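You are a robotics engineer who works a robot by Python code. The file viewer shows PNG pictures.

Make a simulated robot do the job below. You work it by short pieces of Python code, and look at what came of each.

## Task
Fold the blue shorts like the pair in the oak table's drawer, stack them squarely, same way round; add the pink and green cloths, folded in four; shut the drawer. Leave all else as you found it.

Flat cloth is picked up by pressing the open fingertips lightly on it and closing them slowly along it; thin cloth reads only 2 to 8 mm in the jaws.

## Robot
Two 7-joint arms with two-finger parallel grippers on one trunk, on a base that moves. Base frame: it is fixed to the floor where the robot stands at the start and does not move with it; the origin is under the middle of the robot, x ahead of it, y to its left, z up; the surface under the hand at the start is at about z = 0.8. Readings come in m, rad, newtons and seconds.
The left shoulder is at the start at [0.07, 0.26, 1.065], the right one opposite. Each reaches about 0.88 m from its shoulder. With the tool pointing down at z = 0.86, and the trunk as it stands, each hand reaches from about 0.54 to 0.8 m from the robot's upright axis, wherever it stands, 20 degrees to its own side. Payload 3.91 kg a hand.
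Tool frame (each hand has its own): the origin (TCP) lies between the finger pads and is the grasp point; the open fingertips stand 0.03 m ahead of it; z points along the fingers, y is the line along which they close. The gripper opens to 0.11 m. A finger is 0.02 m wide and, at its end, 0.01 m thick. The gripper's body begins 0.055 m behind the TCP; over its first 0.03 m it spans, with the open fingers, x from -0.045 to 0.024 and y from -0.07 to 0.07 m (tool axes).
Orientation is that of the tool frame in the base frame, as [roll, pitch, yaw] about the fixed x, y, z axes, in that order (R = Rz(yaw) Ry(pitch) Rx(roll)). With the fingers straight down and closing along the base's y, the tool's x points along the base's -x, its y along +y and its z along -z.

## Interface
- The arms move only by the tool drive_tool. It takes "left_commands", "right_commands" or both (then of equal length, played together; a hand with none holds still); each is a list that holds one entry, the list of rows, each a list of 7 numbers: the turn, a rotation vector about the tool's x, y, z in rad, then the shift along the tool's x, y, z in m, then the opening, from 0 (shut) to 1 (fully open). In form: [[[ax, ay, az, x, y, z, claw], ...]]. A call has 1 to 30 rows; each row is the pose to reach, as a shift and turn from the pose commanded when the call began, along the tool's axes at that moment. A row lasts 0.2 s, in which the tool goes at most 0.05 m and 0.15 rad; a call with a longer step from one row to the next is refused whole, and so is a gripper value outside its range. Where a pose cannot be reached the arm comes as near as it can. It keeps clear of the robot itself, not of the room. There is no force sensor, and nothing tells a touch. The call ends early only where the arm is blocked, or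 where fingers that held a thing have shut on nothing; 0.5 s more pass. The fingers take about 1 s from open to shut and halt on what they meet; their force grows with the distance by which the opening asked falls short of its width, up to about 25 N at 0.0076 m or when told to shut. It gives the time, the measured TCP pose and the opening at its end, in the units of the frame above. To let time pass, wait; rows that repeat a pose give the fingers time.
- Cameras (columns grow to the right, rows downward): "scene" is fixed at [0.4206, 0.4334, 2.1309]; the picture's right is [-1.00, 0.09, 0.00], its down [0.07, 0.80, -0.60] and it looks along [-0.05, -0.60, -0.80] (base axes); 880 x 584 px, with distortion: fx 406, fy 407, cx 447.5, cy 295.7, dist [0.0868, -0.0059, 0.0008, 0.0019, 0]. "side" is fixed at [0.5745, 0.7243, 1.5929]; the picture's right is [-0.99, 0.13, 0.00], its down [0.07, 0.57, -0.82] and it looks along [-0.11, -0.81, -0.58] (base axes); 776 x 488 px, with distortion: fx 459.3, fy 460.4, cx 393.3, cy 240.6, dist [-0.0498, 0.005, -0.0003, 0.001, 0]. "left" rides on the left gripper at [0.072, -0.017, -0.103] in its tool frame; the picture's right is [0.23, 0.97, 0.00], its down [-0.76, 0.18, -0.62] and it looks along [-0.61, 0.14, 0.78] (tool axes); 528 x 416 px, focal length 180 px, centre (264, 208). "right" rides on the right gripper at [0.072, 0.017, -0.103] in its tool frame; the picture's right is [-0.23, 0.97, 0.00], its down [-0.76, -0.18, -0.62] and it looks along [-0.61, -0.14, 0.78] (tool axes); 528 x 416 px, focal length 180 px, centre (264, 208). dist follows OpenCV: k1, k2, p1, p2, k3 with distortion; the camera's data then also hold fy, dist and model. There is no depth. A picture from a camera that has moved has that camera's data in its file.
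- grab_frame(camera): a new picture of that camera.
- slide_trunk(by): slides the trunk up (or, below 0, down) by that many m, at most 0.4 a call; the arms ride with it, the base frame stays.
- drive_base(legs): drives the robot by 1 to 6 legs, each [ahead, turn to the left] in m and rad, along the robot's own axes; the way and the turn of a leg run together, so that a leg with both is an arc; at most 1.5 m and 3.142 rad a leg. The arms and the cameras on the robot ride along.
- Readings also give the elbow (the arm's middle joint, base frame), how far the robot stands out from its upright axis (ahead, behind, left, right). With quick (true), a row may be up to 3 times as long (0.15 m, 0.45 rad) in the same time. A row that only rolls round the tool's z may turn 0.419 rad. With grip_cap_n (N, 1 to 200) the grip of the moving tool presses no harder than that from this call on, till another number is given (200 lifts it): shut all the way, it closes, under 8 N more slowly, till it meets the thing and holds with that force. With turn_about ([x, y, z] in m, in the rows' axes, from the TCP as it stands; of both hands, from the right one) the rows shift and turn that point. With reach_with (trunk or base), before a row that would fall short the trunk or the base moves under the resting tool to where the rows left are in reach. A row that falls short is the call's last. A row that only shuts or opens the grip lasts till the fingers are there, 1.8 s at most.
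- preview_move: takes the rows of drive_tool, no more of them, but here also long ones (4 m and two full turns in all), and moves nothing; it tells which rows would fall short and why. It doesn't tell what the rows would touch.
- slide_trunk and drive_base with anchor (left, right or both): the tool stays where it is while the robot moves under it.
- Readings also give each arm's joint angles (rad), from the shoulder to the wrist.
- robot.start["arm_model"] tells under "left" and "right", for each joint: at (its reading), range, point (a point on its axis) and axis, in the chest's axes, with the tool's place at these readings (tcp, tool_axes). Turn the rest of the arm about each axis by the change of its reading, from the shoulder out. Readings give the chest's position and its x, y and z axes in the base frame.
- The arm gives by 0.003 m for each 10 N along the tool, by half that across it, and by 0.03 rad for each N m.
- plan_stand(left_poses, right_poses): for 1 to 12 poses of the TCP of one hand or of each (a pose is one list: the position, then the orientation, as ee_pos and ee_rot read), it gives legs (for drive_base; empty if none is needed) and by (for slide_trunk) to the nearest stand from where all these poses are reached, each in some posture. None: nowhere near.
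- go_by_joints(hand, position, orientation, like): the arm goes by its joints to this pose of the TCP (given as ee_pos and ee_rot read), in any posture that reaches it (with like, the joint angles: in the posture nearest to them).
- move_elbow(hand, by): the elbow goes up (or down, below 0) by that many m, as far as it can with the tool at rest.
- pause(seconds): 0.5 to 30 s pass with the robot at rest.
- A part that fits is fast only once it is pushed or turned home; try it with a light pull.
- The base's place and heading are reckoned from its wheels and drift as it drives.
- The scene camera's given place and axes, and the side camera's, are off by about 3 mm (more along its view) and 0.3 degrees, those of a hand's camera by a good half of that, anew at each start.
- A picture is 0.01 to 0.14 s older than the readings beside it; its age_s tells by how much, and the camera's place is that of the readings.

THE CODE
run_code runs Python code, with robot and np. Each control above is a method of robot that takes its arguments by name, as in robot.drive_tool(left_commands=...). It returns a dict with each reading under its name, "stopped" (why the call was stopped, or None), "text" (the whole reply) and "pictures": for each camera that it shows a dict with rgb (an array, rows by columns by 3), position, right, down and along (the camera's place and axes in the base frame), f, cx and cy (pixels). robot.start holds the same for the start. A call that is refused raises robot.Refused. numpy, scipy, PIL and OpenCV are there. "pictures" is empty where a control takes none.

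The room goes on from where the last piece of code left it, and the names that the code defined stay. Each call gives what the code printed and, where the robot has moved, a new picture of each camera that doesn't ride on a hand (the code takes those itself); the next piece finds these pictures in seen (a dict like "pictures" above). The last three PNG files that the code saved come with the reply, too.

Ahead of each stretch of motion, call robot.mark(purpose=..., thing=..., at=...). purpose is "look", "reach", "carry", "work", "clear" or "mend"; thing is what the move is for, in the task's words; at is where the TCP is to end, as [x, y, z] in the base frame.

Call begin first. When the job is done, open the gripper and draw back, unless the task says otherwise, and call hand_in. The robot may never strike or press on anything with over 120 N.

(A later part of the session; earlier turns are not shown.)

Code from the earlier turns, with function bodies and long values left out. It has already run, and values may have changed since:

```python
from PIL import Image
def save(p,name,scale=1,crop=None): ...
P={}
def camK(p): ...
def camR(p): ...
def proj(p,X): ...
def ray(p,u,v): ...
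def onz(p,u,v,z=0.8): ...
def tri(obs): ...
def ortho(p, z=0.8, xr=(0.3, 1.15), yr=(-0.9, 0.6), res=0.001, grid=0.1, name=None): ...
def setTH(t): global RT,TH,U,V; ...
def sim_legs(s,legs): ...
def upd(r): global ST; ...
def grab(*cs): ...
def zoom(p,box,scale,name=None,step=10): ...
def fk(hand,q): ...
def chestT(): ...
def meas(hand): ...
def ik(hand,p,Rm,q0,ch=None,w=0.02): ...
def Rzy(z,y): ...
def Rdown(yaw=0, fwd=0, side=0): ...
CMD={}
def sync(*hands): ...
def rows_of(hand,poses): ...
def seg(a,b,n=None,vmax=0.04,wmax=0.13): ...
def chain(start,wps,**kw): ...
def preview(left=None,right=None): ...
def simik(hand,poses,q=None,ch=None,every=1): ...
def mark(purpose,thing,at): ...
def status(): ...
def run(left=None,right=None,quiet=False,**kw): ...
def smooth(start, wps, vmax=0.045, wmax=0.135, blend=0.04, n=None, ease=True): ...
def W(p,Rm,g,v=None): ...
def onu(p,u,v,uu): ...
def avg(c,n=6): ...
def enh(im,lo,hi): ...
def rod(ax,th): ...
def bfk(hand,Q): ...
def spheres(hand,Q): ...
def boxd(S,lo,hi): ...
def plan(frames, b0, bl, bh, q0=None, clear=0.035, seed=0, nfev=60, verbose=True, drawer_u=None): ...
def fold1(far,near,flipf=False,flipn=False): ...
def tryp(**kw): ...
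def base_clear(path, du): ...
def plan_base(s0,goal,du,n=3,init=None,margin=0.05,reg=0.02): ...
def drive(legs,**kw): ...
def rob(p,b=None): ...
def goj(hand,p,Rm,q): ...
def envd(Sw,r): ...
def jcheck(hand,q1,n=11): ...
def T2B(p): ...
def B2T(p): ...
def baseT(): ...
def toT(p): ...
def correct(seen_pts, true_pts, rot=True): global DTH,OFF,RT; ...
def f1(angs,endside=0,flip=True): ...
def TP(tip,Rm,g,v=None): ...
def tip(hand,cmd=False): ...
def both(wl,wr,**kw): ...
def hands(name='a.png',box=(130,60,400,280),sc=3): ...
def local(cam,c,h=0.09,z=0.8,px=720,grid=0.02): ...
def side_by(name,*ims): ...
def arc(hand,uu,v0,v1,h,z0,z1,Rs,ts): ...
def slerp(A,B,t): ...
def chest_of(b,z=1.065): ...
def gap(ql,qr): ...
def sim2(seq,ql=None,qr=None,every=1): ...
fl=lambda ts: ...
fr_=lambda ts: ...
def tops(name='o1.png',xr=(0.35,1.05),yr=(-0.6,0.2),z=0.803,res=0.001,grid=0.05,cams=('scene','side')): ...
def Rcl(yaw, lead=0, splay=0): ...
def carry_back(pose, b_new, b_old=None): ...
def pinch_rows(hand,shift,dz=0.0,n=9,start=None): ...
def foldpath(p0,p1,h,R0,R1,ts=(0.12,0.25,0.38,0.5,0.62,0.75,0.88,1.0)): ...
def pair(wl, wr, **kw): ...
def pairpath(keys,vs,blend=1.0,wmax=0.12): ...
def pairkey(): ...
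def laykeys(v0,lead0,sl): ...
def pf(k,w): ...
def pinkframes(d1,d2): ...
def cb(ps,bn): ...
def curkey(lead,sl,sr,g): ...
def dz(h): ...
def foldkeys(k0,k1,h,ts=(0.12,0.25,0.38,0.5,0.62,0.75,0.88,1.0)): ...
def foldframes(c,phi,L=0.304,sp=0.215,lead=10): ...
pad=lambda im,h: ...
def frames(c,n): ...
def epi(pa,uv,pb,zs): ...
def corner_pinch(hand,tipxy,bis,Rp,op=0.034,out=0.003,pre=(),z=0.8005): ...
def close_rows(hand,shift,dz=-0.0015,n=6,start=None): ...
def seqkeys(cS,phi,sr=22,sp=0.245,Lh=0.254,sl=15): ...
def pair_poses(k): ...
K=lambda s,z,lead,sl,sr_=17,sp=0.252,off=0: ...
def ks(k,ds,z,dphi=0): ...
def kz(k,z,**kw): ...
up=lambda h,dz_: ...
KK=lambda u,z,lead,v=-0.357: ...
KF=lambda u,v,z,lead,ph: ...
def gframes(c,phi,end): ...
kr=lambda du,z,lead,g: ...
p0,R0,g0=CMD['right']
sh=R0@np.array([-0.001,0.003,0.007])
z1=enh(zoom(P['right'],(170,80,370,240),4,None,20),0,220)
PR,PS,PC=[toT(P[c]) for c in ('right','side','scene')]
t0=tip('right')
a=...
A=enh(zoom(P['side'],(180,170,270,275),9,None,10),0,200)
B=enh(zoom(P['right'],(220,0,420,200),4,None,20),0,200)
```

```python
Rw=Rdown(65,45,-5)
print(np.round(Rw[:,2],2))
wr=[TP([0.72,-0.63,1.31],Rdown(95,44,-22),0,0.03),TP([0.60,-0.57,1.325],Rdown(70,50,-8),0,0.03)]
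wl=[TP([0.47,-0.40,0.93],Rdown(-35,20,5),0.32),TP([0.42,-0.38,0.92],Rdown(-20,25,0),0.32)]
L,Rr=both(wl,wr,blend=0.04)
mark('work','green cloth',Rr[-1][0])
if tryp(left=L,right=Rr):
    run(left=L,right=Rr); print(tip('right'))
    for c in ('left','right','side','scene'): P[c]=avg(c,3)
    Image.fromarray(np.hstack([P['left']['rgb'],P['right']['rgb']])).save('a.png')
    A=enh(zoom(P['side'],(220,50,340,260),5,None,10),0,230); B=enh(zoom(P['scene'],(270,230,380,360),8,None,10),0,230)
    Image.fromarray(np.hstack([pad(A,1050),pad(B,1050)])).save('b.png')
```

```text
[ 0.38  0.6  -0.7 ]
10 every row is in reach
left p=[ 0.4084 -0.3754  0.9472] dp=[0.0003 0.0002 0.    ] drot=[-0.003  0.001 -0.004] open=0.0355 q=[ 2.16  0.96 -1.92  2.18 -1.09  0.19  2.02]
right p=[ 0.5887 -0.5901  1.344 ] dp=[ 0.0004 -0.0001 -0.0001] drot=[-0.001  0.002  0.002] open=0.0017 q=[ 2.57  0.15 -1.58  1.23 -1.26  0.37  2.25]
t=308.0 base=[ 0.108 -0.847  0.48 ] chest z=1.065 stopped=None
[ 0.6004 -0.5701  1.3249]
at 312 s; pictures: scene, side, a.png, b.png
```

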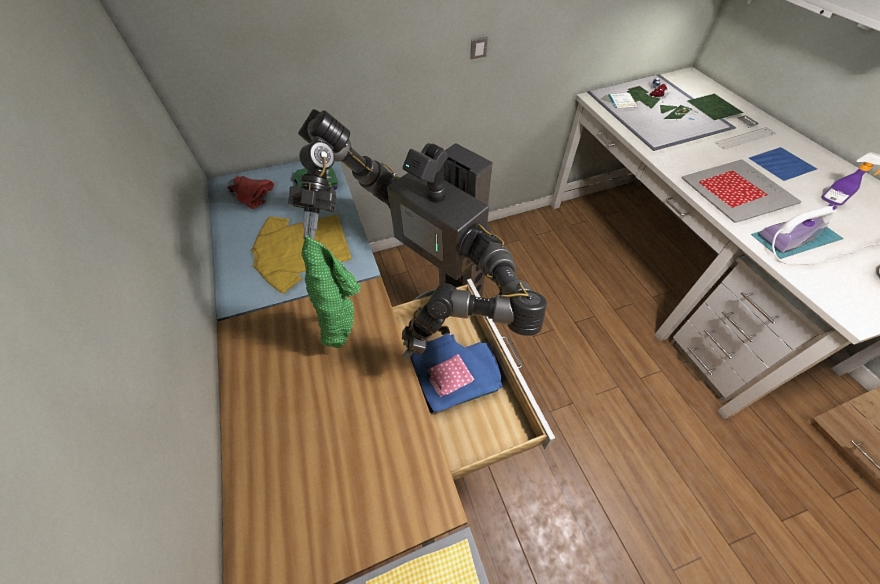

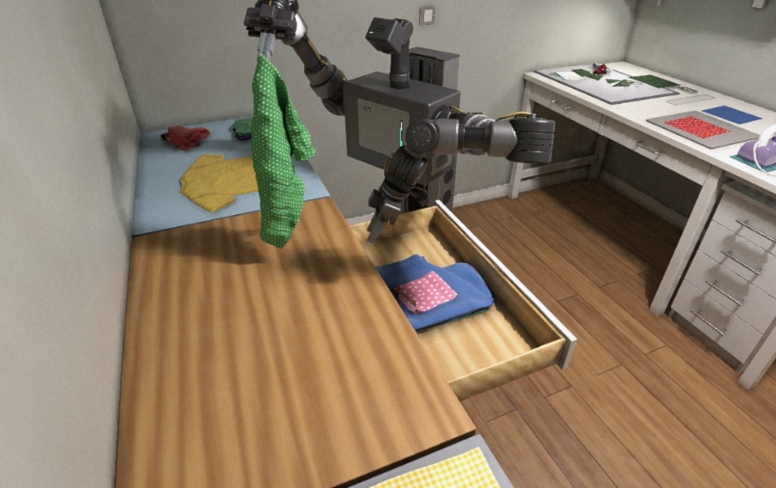

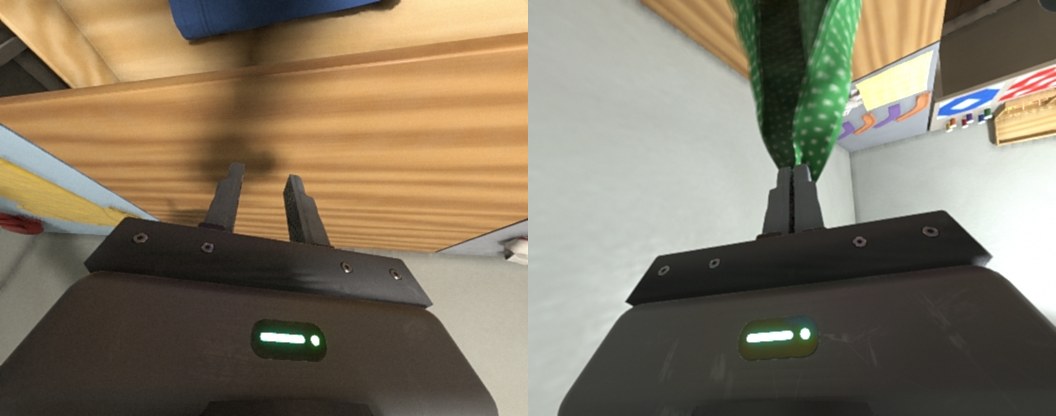

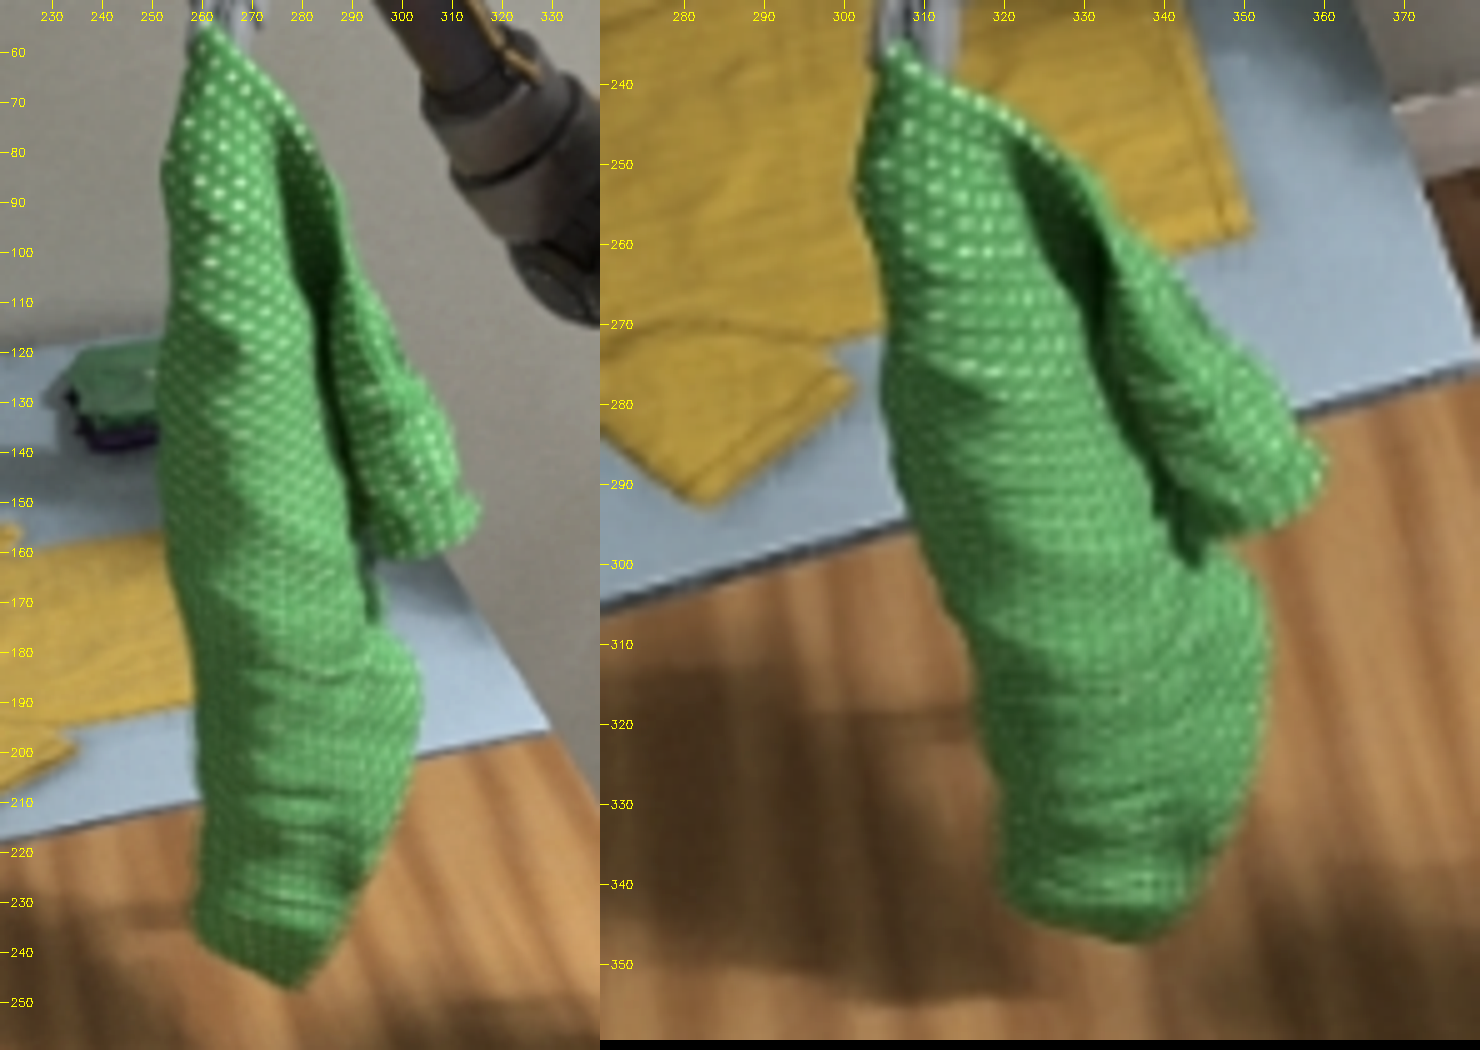

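```python
PS,PC=toT(P['side']),toT(P['scene']); X=tri([(PS,278,248),(PC,336.5,347.7)]); print(X,np.linalg.norm(X[0]-tip('right')))
wr=[TP([0.535,-0.525,1.285],Rdown(70,50,-6),0,0.028),TP([0.57,-0.545,1.24],Rdown(70,48,-6),0,0.028),TP([0.70,-0.615,1.10],Rdown(72,42,-6),0,0.033),TP([0.825,-0.685,0.96],Rdown(74,35,-8),0,0.033),TP([0.885,-0.715,0.90],Rdown(75,32,-10),0,0.03)]
Rr=smooth(CMD['right'],wr,blend=0.04)
mark('work','green cloth',Rr[-1][0])
if tryp(right=Rr):
    run(right=Rr); print(tip('right'))
    for c in ('left','right','side','scene'): P[c]=avg(c,3)
    Image.fromarray(np.hstack([P['left']['rgb'],P['right']['rgb']])).save('a.png')
    side_by('o1.png',*[ortho(toT(P[c]),z=0.81,xr=(0.44,0.96),yr=(-0.85,-0.38),res=0.0006,grid=0.05) for c in ('scene','side')])
```

```text
(array([ 0.64  , -0.5167,  0.8461]), [array([1.1, 0.1]), array([-0.8, -0. ])]) 0.4833195288073766
23 every row is in reach
left p=[ 0.4083 -0.3754  0.9474] dp=[0.0002 0.0003 0.0002] drot=[-0.003  0.001 -0.004] open=0.0355 q=[ 2.16  0.96 -1.92  2.18 -1.09  0.19  2.02]
right p=[ 0.8758 -0.7289  0.9253] dp=[-0.0001 -0.0001  0.0002] drot=[ 0.001 -0.     0.003] open=0.0017 q=[ 1.88  0.55 -1.92  1.26 -0.89  0.17  1.61]
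t=317.6 base=[ 0.108 -0.847  0.48 ] chest z=1.065 stopped=None
[ 0.8849 -0.715   0.9003]
at 318 s; pictures: scene, side, a.png, o1.png
```

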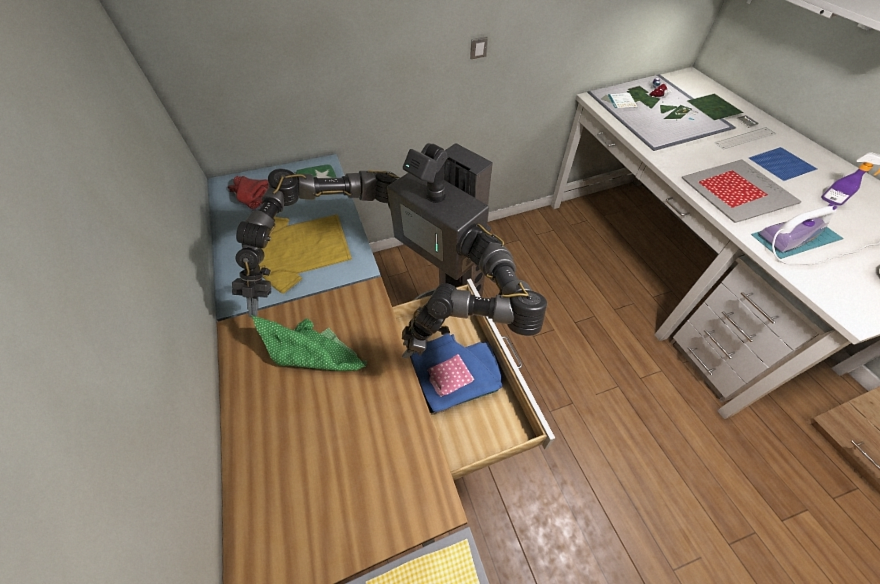

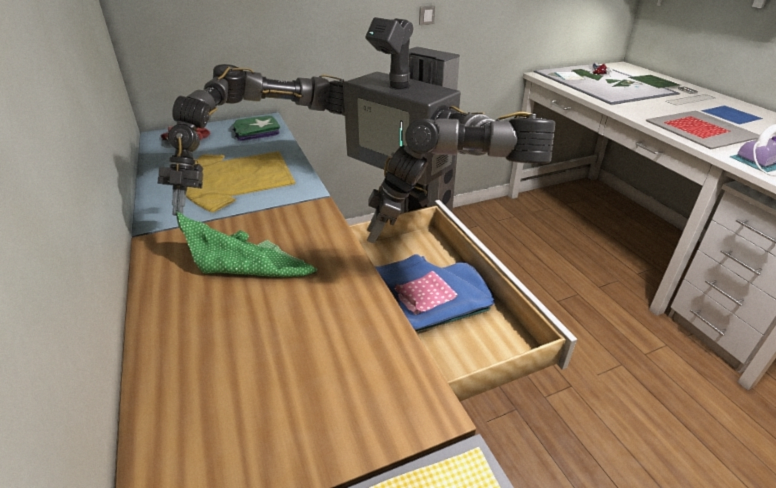

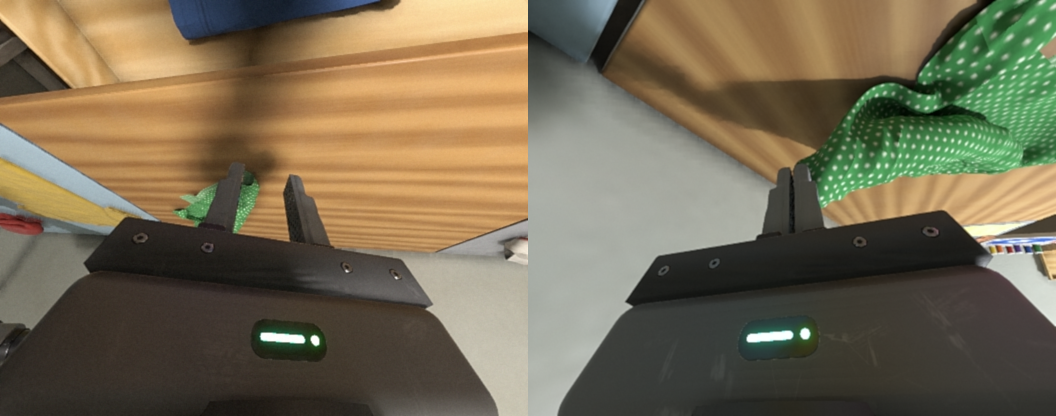

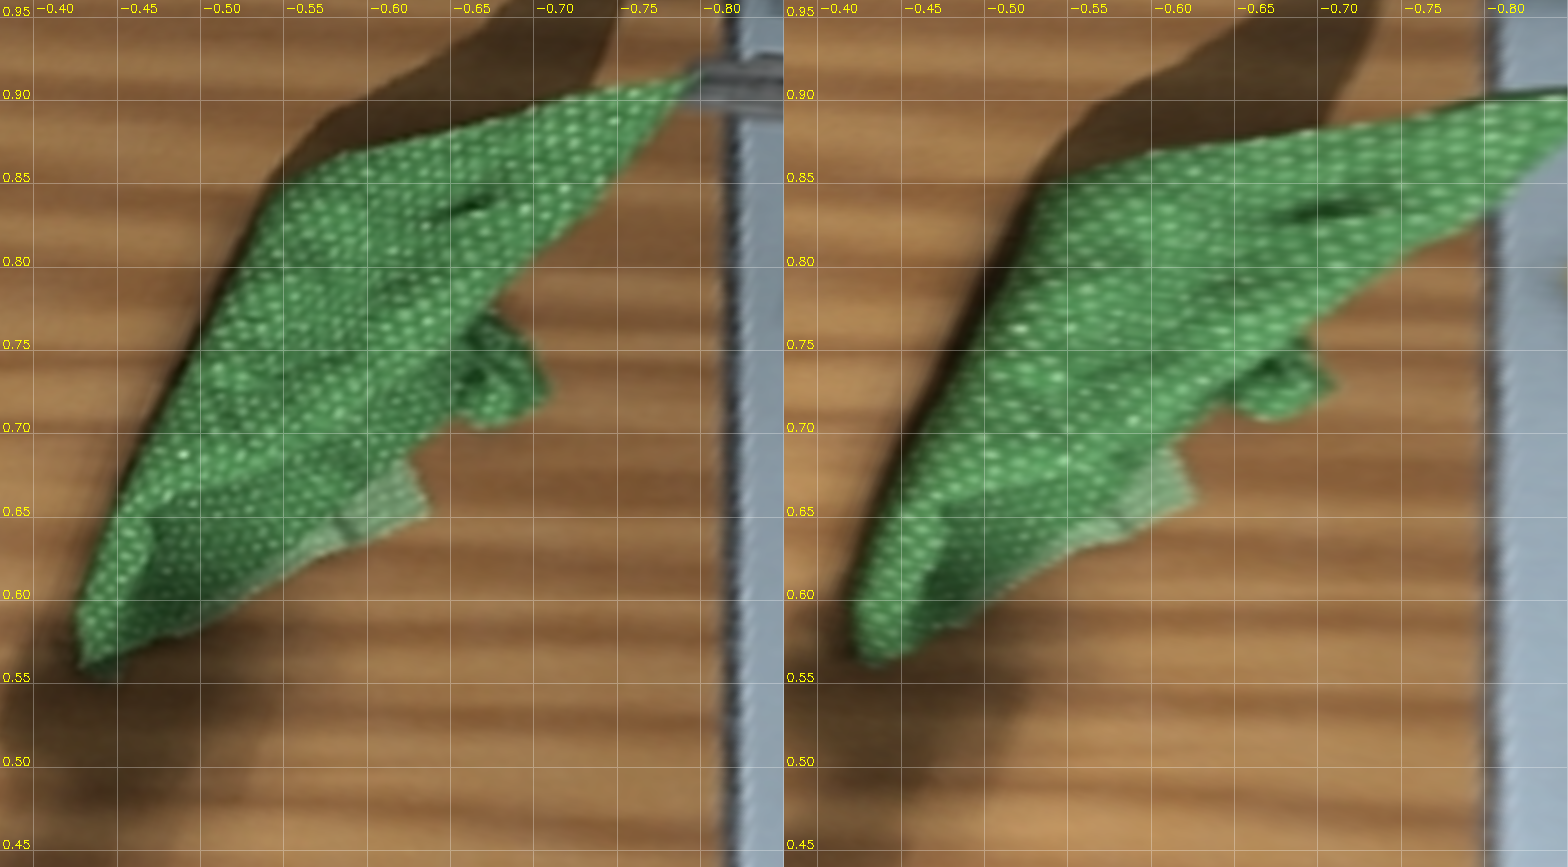

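```python
Rp=Rdown(-22,12,1)
pre=[TP([0.56,-0.53,0.925],Rdown(-22,18,0),0.31,0.04)]
a,d=corner_pinch('left',[0.652,-0.636],68,Rp,op=0.034,pre=pre)
a1=a[:-3]
mark('reach','green cloth',a[-1][0])
if tryp(left=a):
    run(left=a1); print(tip('left'))
    P['left']=avg('left',4)
    Image.fromarray(np.hstack([enh(zoom(P['left'],(160,70,380,240),4,None,20),0,220)[:680],local('left',(0.665,-0.615),h=0.06,z=0.803,grid=0.01,px=680)])).save('a.png')
```

```text
15 every row is in reach
left p=[ 0.6508 -0.6214  0.8613] dp=[-0.0004 -0.0002  0.0002] drot=[-0.001 -0.003 -0.004] open=0.0355 q=[ 1.9  -0.12 -1.99  1.27 -1.04  0.32  2.17]
right p=[ 0.8757 -0.7286  0.9252] dp=[-0.0002  0.0001  0.0001] drot=[ 0.003 -0.001  0.003] open=0.0017 q=[ 1.88  0.55 -1.92  1.26 -0.89  0.16  1.61]
t=320.7 base=[ 0.108 -0.847  0.48 ] chest z=1.064 stopped=None
[ 0.6569 -0.6233  0.832 ]
at 321 s; pictures: scene, side, a.png
```

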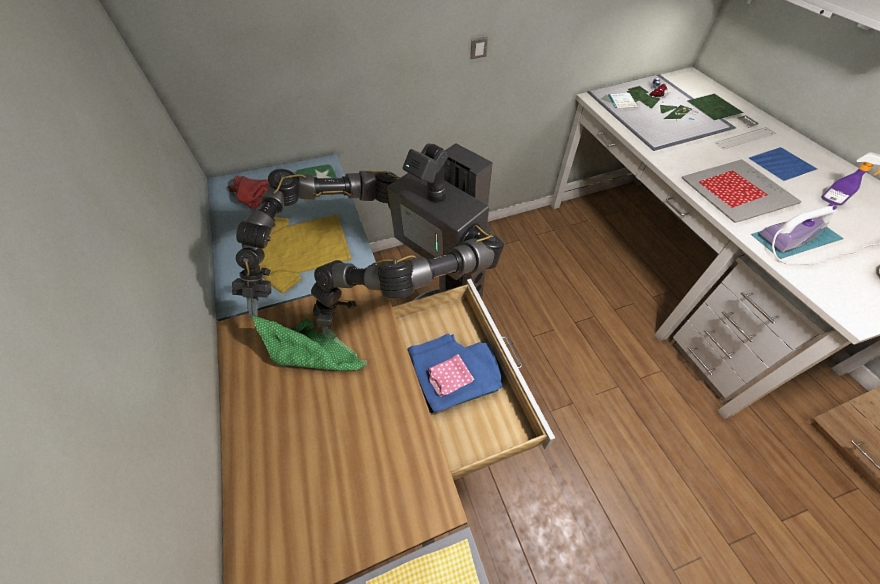

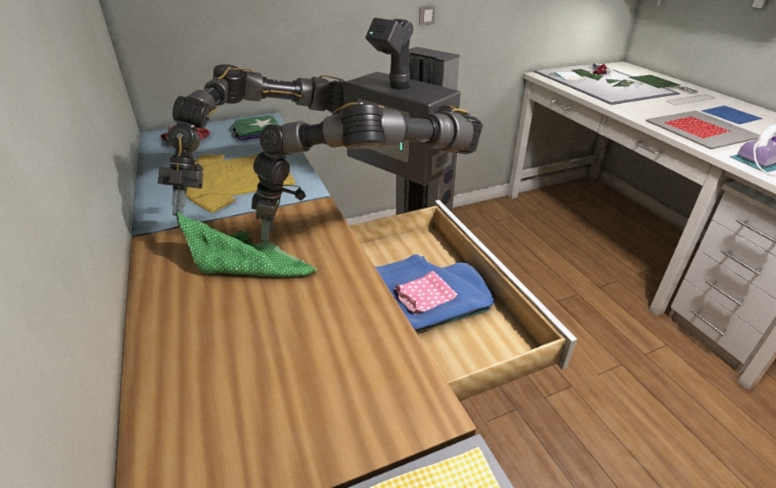

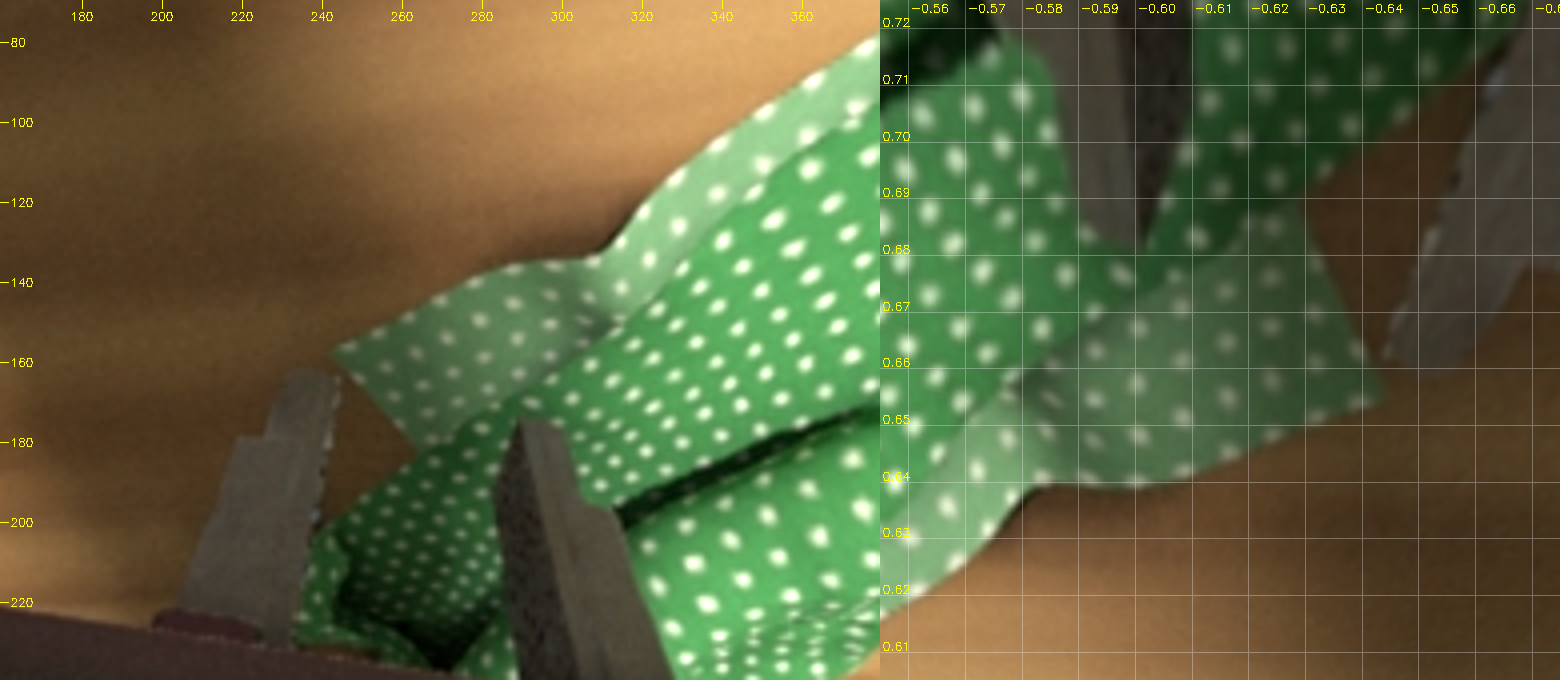

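```python
def close_rows(hand,shift,dz=-0.0015,n=6,start=None,ease=0.002):
    p,Rm,g=start or CMD[hand]; out=[]
    for k in range(0,n+1):
        f=k/n; out.append([p+np.array(shift)*min(1,f+0.4/n*(k>0))+[0,0,dz*(0.75 if k==0 else 1)],Rm,g*(1-f)])
    q=out[-1][0]
    return out+[[q+[0,0,ease*0.6],Rm,0.0],[q+[0,0,ease],Rm,0.0]]
d=np.array([np.cos(np.radians(68)),np.sin(np.radians(68)),0]); c=np.array([0.654,-0.644,0])+d*0.0145; g=0.034/0.11; ez=0.0095*abs(Rp[2,0])
a=smooth(CMD['left'],[TP([c[0],c[1],0.812+ez],Rp,g,0.02),TP([c[0],c[1],0.8005+ez],Rp,g,0.008)],blend=0.015)
a+=close_rows('left',d*0.3*0.034,dz=-0.0016,start=a[-1])
if tryp(left=a):
    run(left=a); print(tip('left'),dz('left'))
    grab('left'); Image.fromarray(enh(zoom(P['left'],(160,70,380,240),4,None,20),0,220)).save('a.png')
    print(np.linalg.norm(tip('left')-tip('right')))
```

```text
13 every row is in reach
left p=[ 0.6573 -0.6203  0.8327] dp=[ 0.0001 -0.0011  0.0005] drot=[-0.002 -0.001 -0.002] open=0.0000 q=[ 1.84 -0.14 -2.01  1.23 -1.02  0.29  2.15]
right p=[ 0.8758 -0.7293  0.925 ] dp=[-0.0001 -0.0005 -0.0001] drot=[ 0.003 -0.001  0.003] open=0.0017 q=[ 1.88  0.55 -1.92  1.26 -0.89  0.16  1.61]
t=323.5 base=[ 0.108 -0.847  0.48 ] chest z=1.064 stopped=None
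[ 0.6633 -0.6223  0.8034] 0.0004848802137378261
0.25905444652507537
at 324 s; pictures: scene, side, a.png
```

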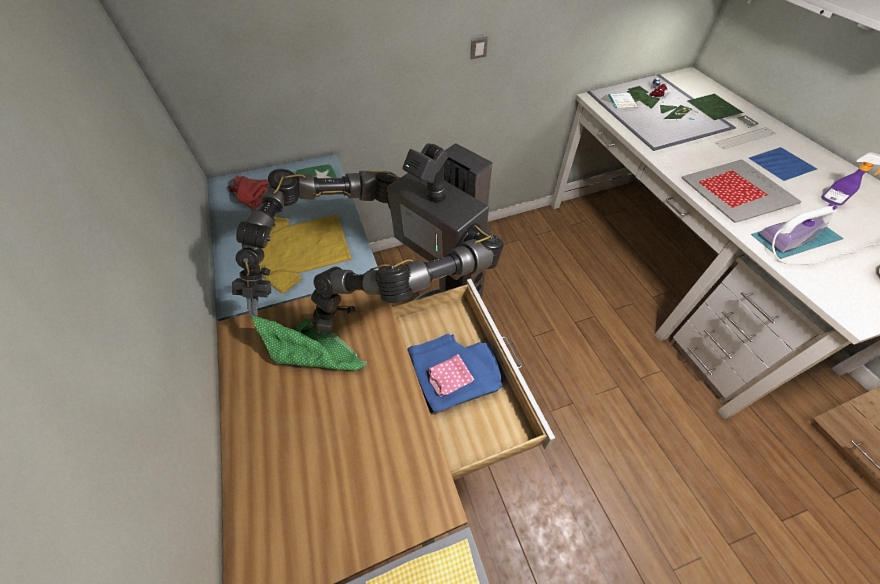

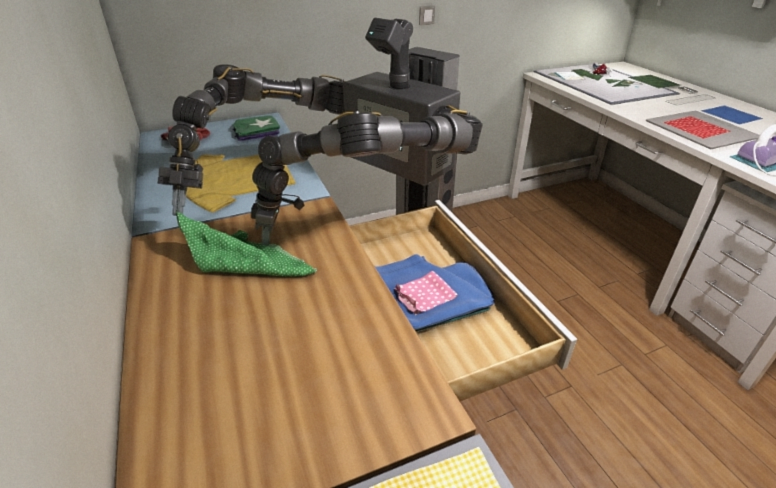

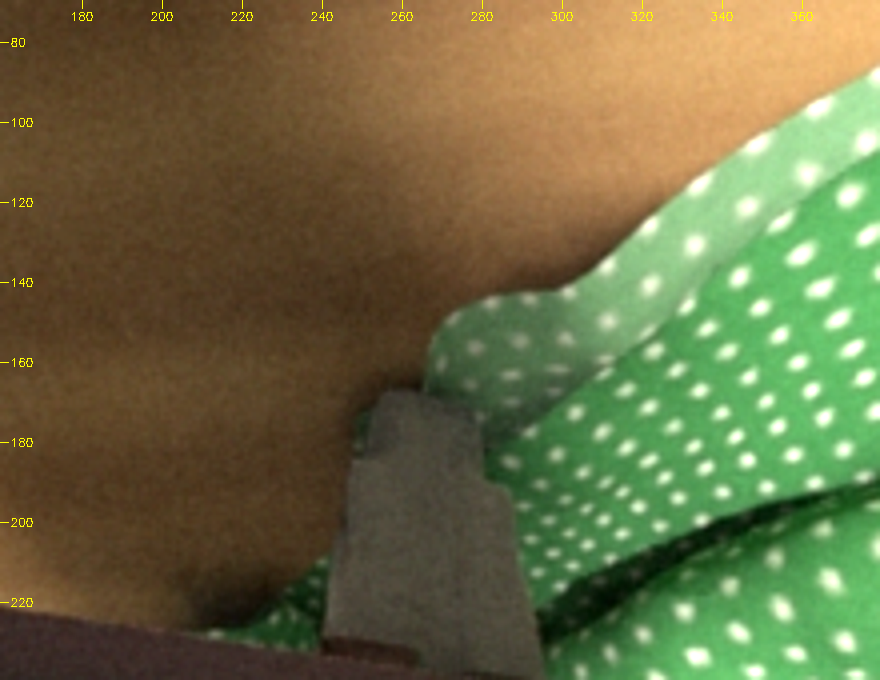

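```python
t0=tip('left'); Rp=Rdown(-22,1,0.5)
a=smooth(CMD['left'],[TP([t0[0],t0[1],0.814],Rdown(-22,9,1),0.03,0.012),TP([t0[0]-0.003,t0[1]-0.007,0.83],Rp,0.33,0.012)],blend=0.015); a+=[a[-1]]
mark('mend','green cloth',a[-1][0])
if tryp(left=a):
    run(left=a); print(tip('left'))
    P['left']=avg('left',4)
    Image.fromarray(np.hstack([enh(zoom(P['left'],(160,70,380,240),4,None,20),0,220)[:680],local('left',(0.665,-0.615),h=0.06,z=0.803,grid=0.01,px=680)])).save('a.png')
```

```text
5 every row is in reach
left p=[ 0.6598 -0.6295  0.8606] dp=[ 0.0001 -0.0002  0.0006] drot=[-0.003 -0.002  0.001] open=0.0361 q=[ 1.9  -0.35 -2.15  0.89 -1.18  0.65  1.99]
right p=[ 0.876  -0.7288  0.9248] dp=[ 0.0001 -0.     -0.0003] drot=[ 0.001 -0.     0.003] open=0.0017 q=[ 1.88  0.55 -1.92  1.26 -0.89  0.16  1.61]
t=325.2 base=[ 0.108 -0.847  0.48 ] chest z=1.064 stopped=None
[ 0.6605 -0.6296  0.8306]
at 325 s; pictures: scene, side, a.png
```

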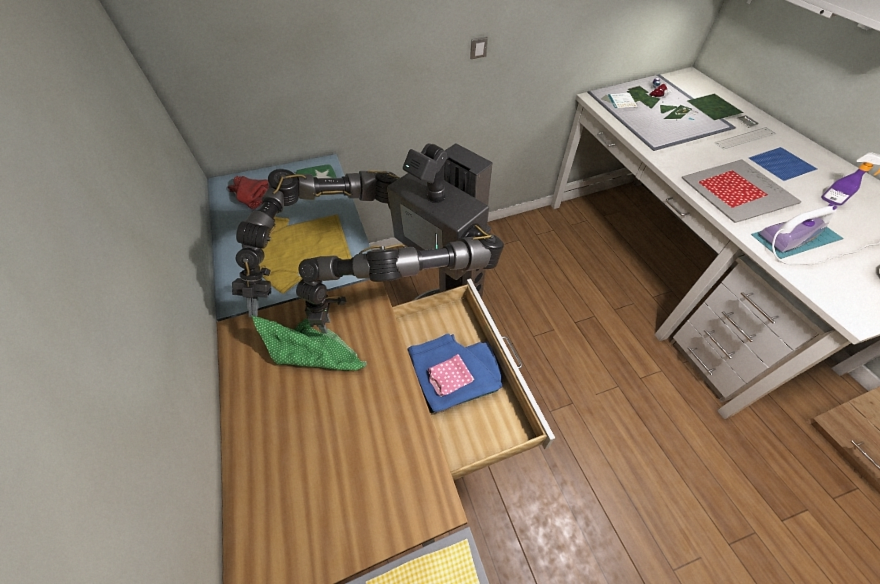

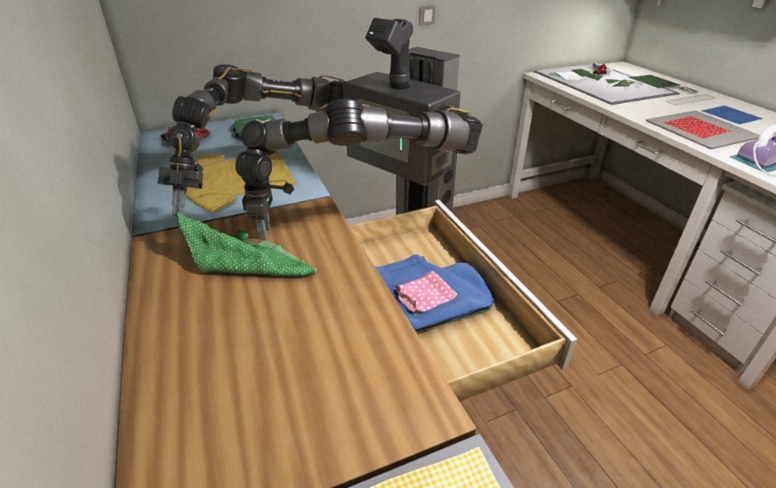

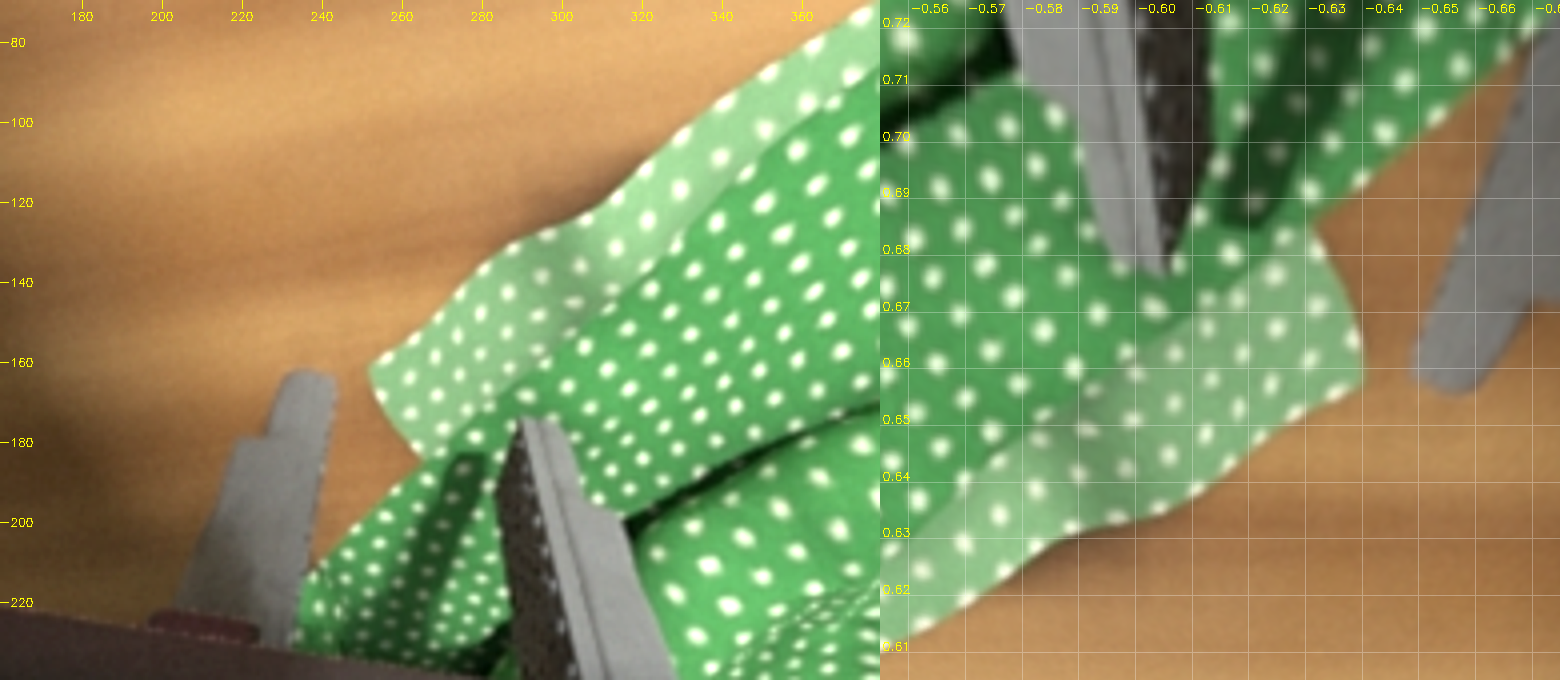

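```python
Rp=Rdown(5,0,0.5); d=np.array([np.cos(np.radians(95)),np.sin(np.radians(95)),0]); c=np.array([0.6585,-0.641,0])+d*0.0135; g=0.032/0.11
a=smooth(CMD['left'],[TP([c[0],c[1],0.815],Rp,g,0.02),TP([c[0],c[1],0.7998],Rp,g,0.008)],blend=0.015)
if tryp(left=a):
    run(left=a); print(tip('left'),dz('left'))
    P['left']=avg('left',4)
    Image.fromarray(enh(zoom(P['left'],(190,110,350,230),6,None,20),0,220)).save('a.png')
```

```text
6 every row is in reach
left p=[ 0.6577 -0.6283  0.8312] dp=[ 0.0003 -0.0005  0.0014] drot=[0.004 0.    0.001] open=0.0333 q=[ 1.8  -0.37 -2.1   0.79 -1.27  0.57  2.36]
right p=[ 0.8759 -0.7295  0.925 ] dp=[-0.     -0.0007 -0.0001] drot=[ 0.003 -0.001  0.003] open=0.0017 q=[ 1.88  0.55 -1.92  1.26 -0.89  0.16  1.61]
t=326.9 base=[ 0.108 -0.847  0.48 ] chest z=1.065 stopped=None
[ 0.6576 -0.6279  0.8012] 0.0014011423080749763
at 327 s; pictures: scene, side, a.png
```

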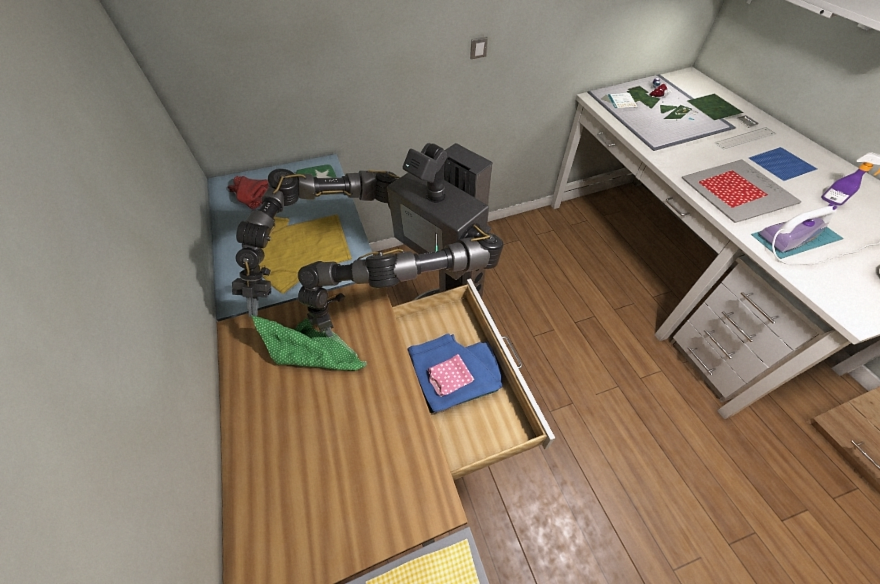

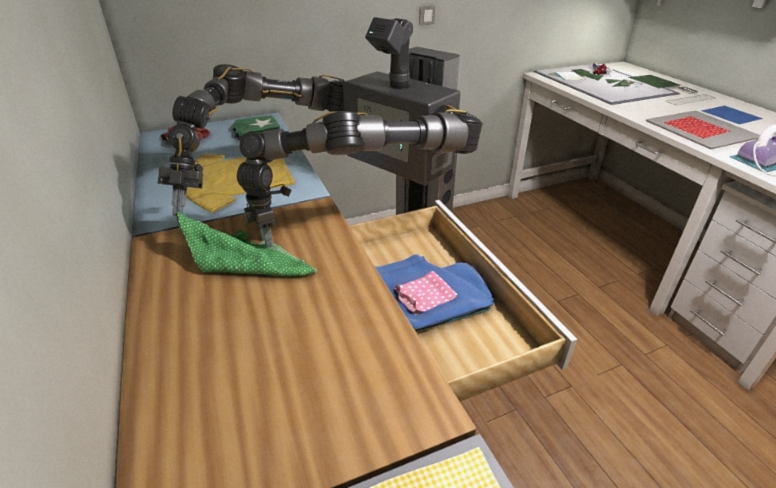

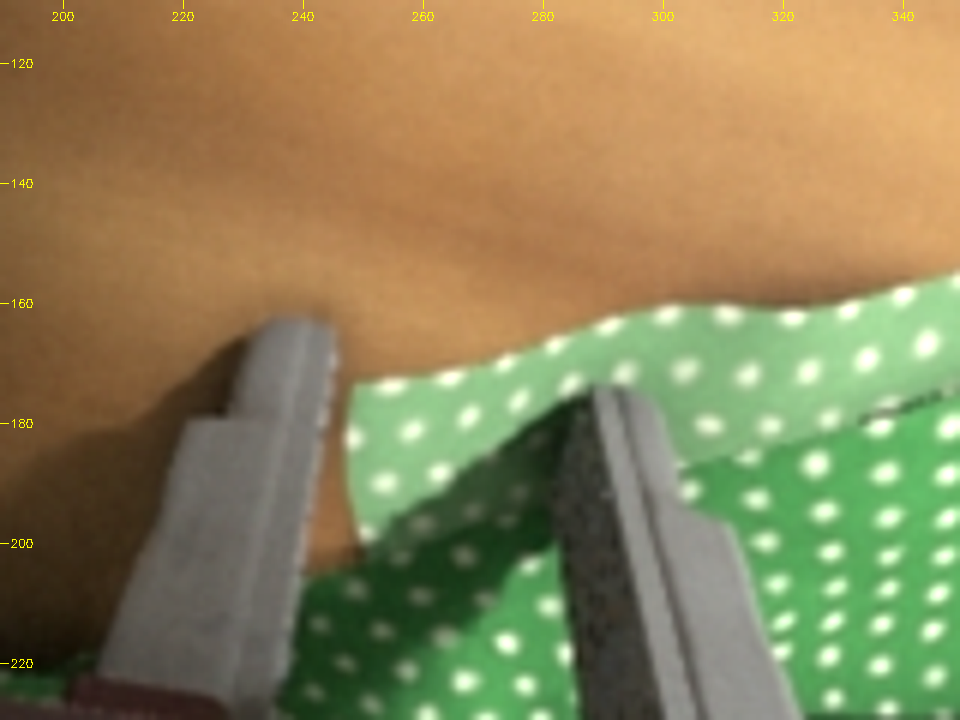

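```python
a=close_rows('left',d*0.2*0.032,dz=-0.001,n=6,ease=0.0015)
run(left=a); print(tip('left'),dz('left'))
P['left']=avg('left',2)
Image.fromarray(enh(zoom(P['left'],(190,110,350,230),6,None,20),0,220)).save('a.png')
```

```text
STOPPED stopped in row 6 (left hand): the held thing left the tool; the commanded pose is now the measured one
time: 329.0
left_ee_pos: [0.791, -0.4038, 0.8314]
left_ee_rot: [3.133, 0.004, -2.792]
left_opening: 0.0046
left_joint angles: [1.801, -0.347, -2.084, 0.819, -1.274, 0.55, 2.363]
left_elbow: [0.546, -0.404, 1.129]
right_ee_pos: [1.0302, -0.4493, 0.9248]
right_ee_rot: [-2.967, 0.562, -1.567]
right_opening: 0.0017
right_joint angles: [1.878, 0.553, -1.922, 1.258, -0.892, 0.164, 1.607]
right_elbow: [0.901, -0.811, 1.157]
left joints allow a turn about the tool's z of: [2.094, -0.698]
trunk travel left (down, up): [-0.575, 0.365]
robot x, y, heading: [0.3193, -0.7619, 0.743]
stands out: [0.76, 0.28
left p=[ 0.6568 -0.6232  0.8314] dp=[-0.     -0.0018  0.0011] drot=[ 0.    -0.004 -0.   ] open=0.0046 q=[ 1.8  -0.35 -2.08  0.82 -1.27  0.55  2.36]
right p=[ 0.876  -0.7292  0.9248] dp=[ 0.     -0.0004 -0.0003] drot=[ 0.003 -0.001  0.003] open=0.0017 q=[ 1.88  0.55 -1.92  1.26 -0.89  0.16  1.61]
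t=329.0 base=[ 0.108 -0.847  0.48 ] chest z=1.065 stopped=stopped in row 6 (left hand): the held thing left the tool; the commanded pose is now the measured one
[ 0.6569 -0.6229  0.8014] 0.0
at 329 s; pictures: scene, side, a.png
```

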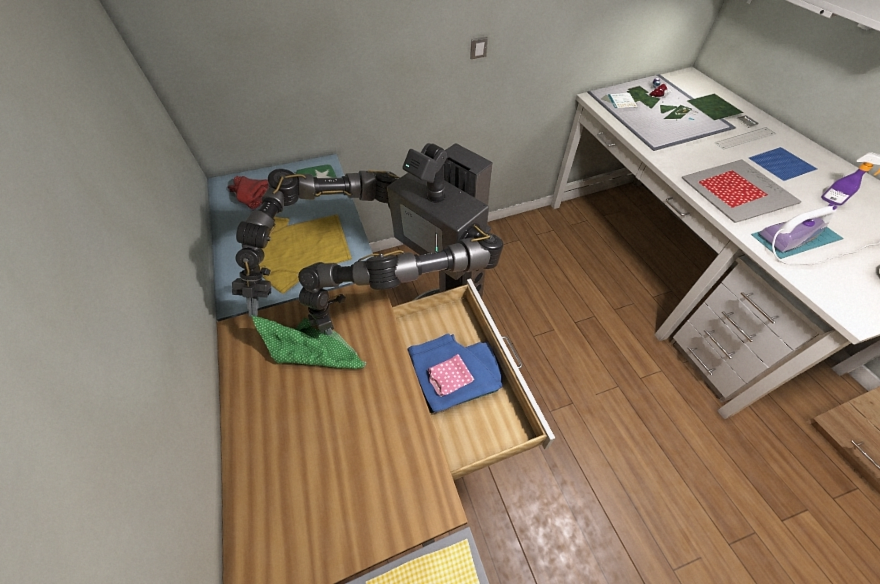

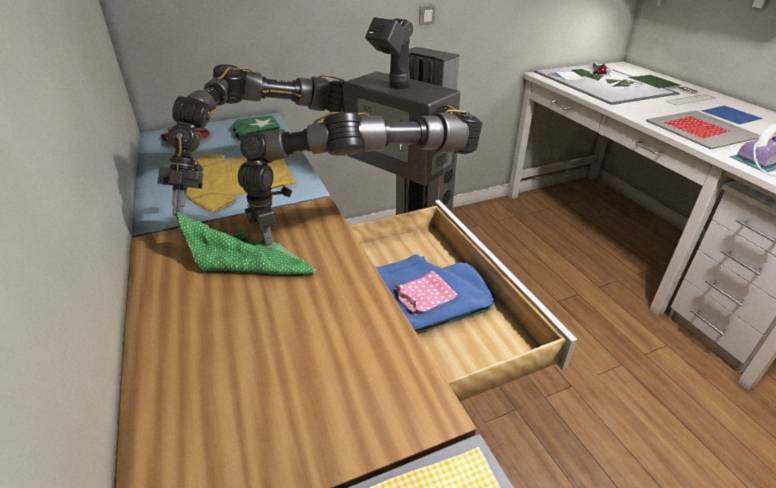

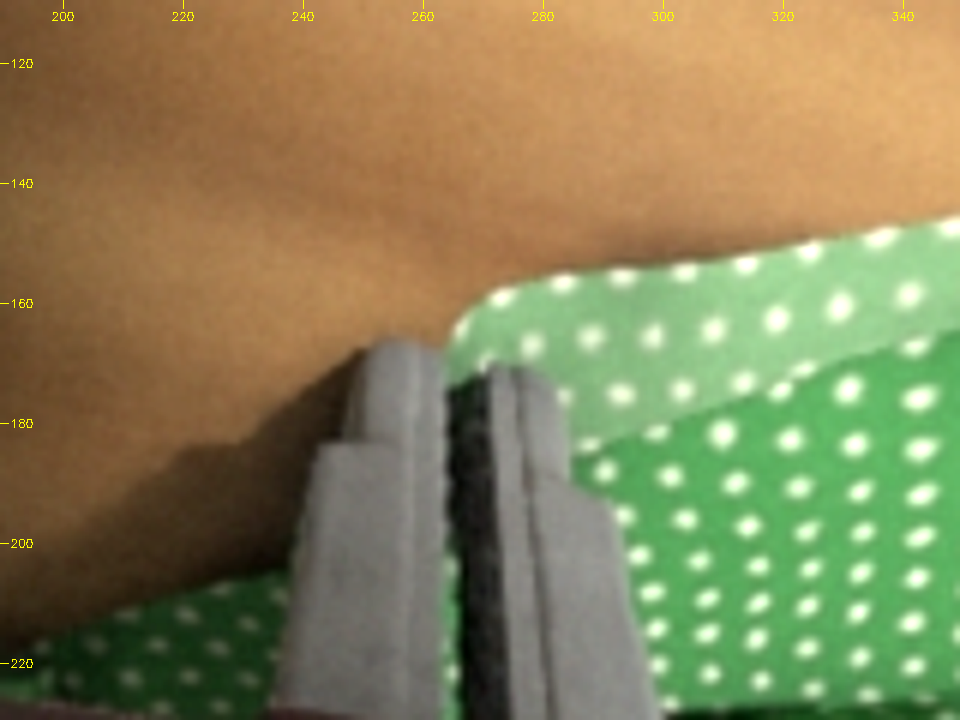

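```python
p0,R0,_=CMD['left']
run(left=[[p0,R0,0.0]]*2); print(tip('left'),dz('left'))
P['left']=avg('left',2)
Image.fromarray(enh(zoom(P['left'],(190,110,350,230),6,None,20),0,220)).save('a.png')
print(np.linalg.norm(tip('left')-tip('right')))
```

```text
left p=[ 0.6569 -0.6233  0.8316] dp=[ 0.0002 -0.0001  0.0002] drot=[ 0.    -0.001 -0.002] open=0.0015 q=[ 1.8  -0.35 -2.09  0.82 -1.27  0.55  2.36]
right p=[ 0.876  -0.7292  0.9249] dp=[ 0.     -0.0004 -0.0002] drot=[ 0.003 -0.001  0.003] open=0.0017 q=[ 1.88  0.55 -1.92  1.26 -0.89  0.16  1.61]
t=329.8 base=[ 0.108 -0.847  0.48 ] chest z=1.065 stopped=None
[ 0.6571 -0.6231  0.8016] 0.00019999999999997797
0.2648440945604636
at 331 s; pictures: scene, side, a.png
```

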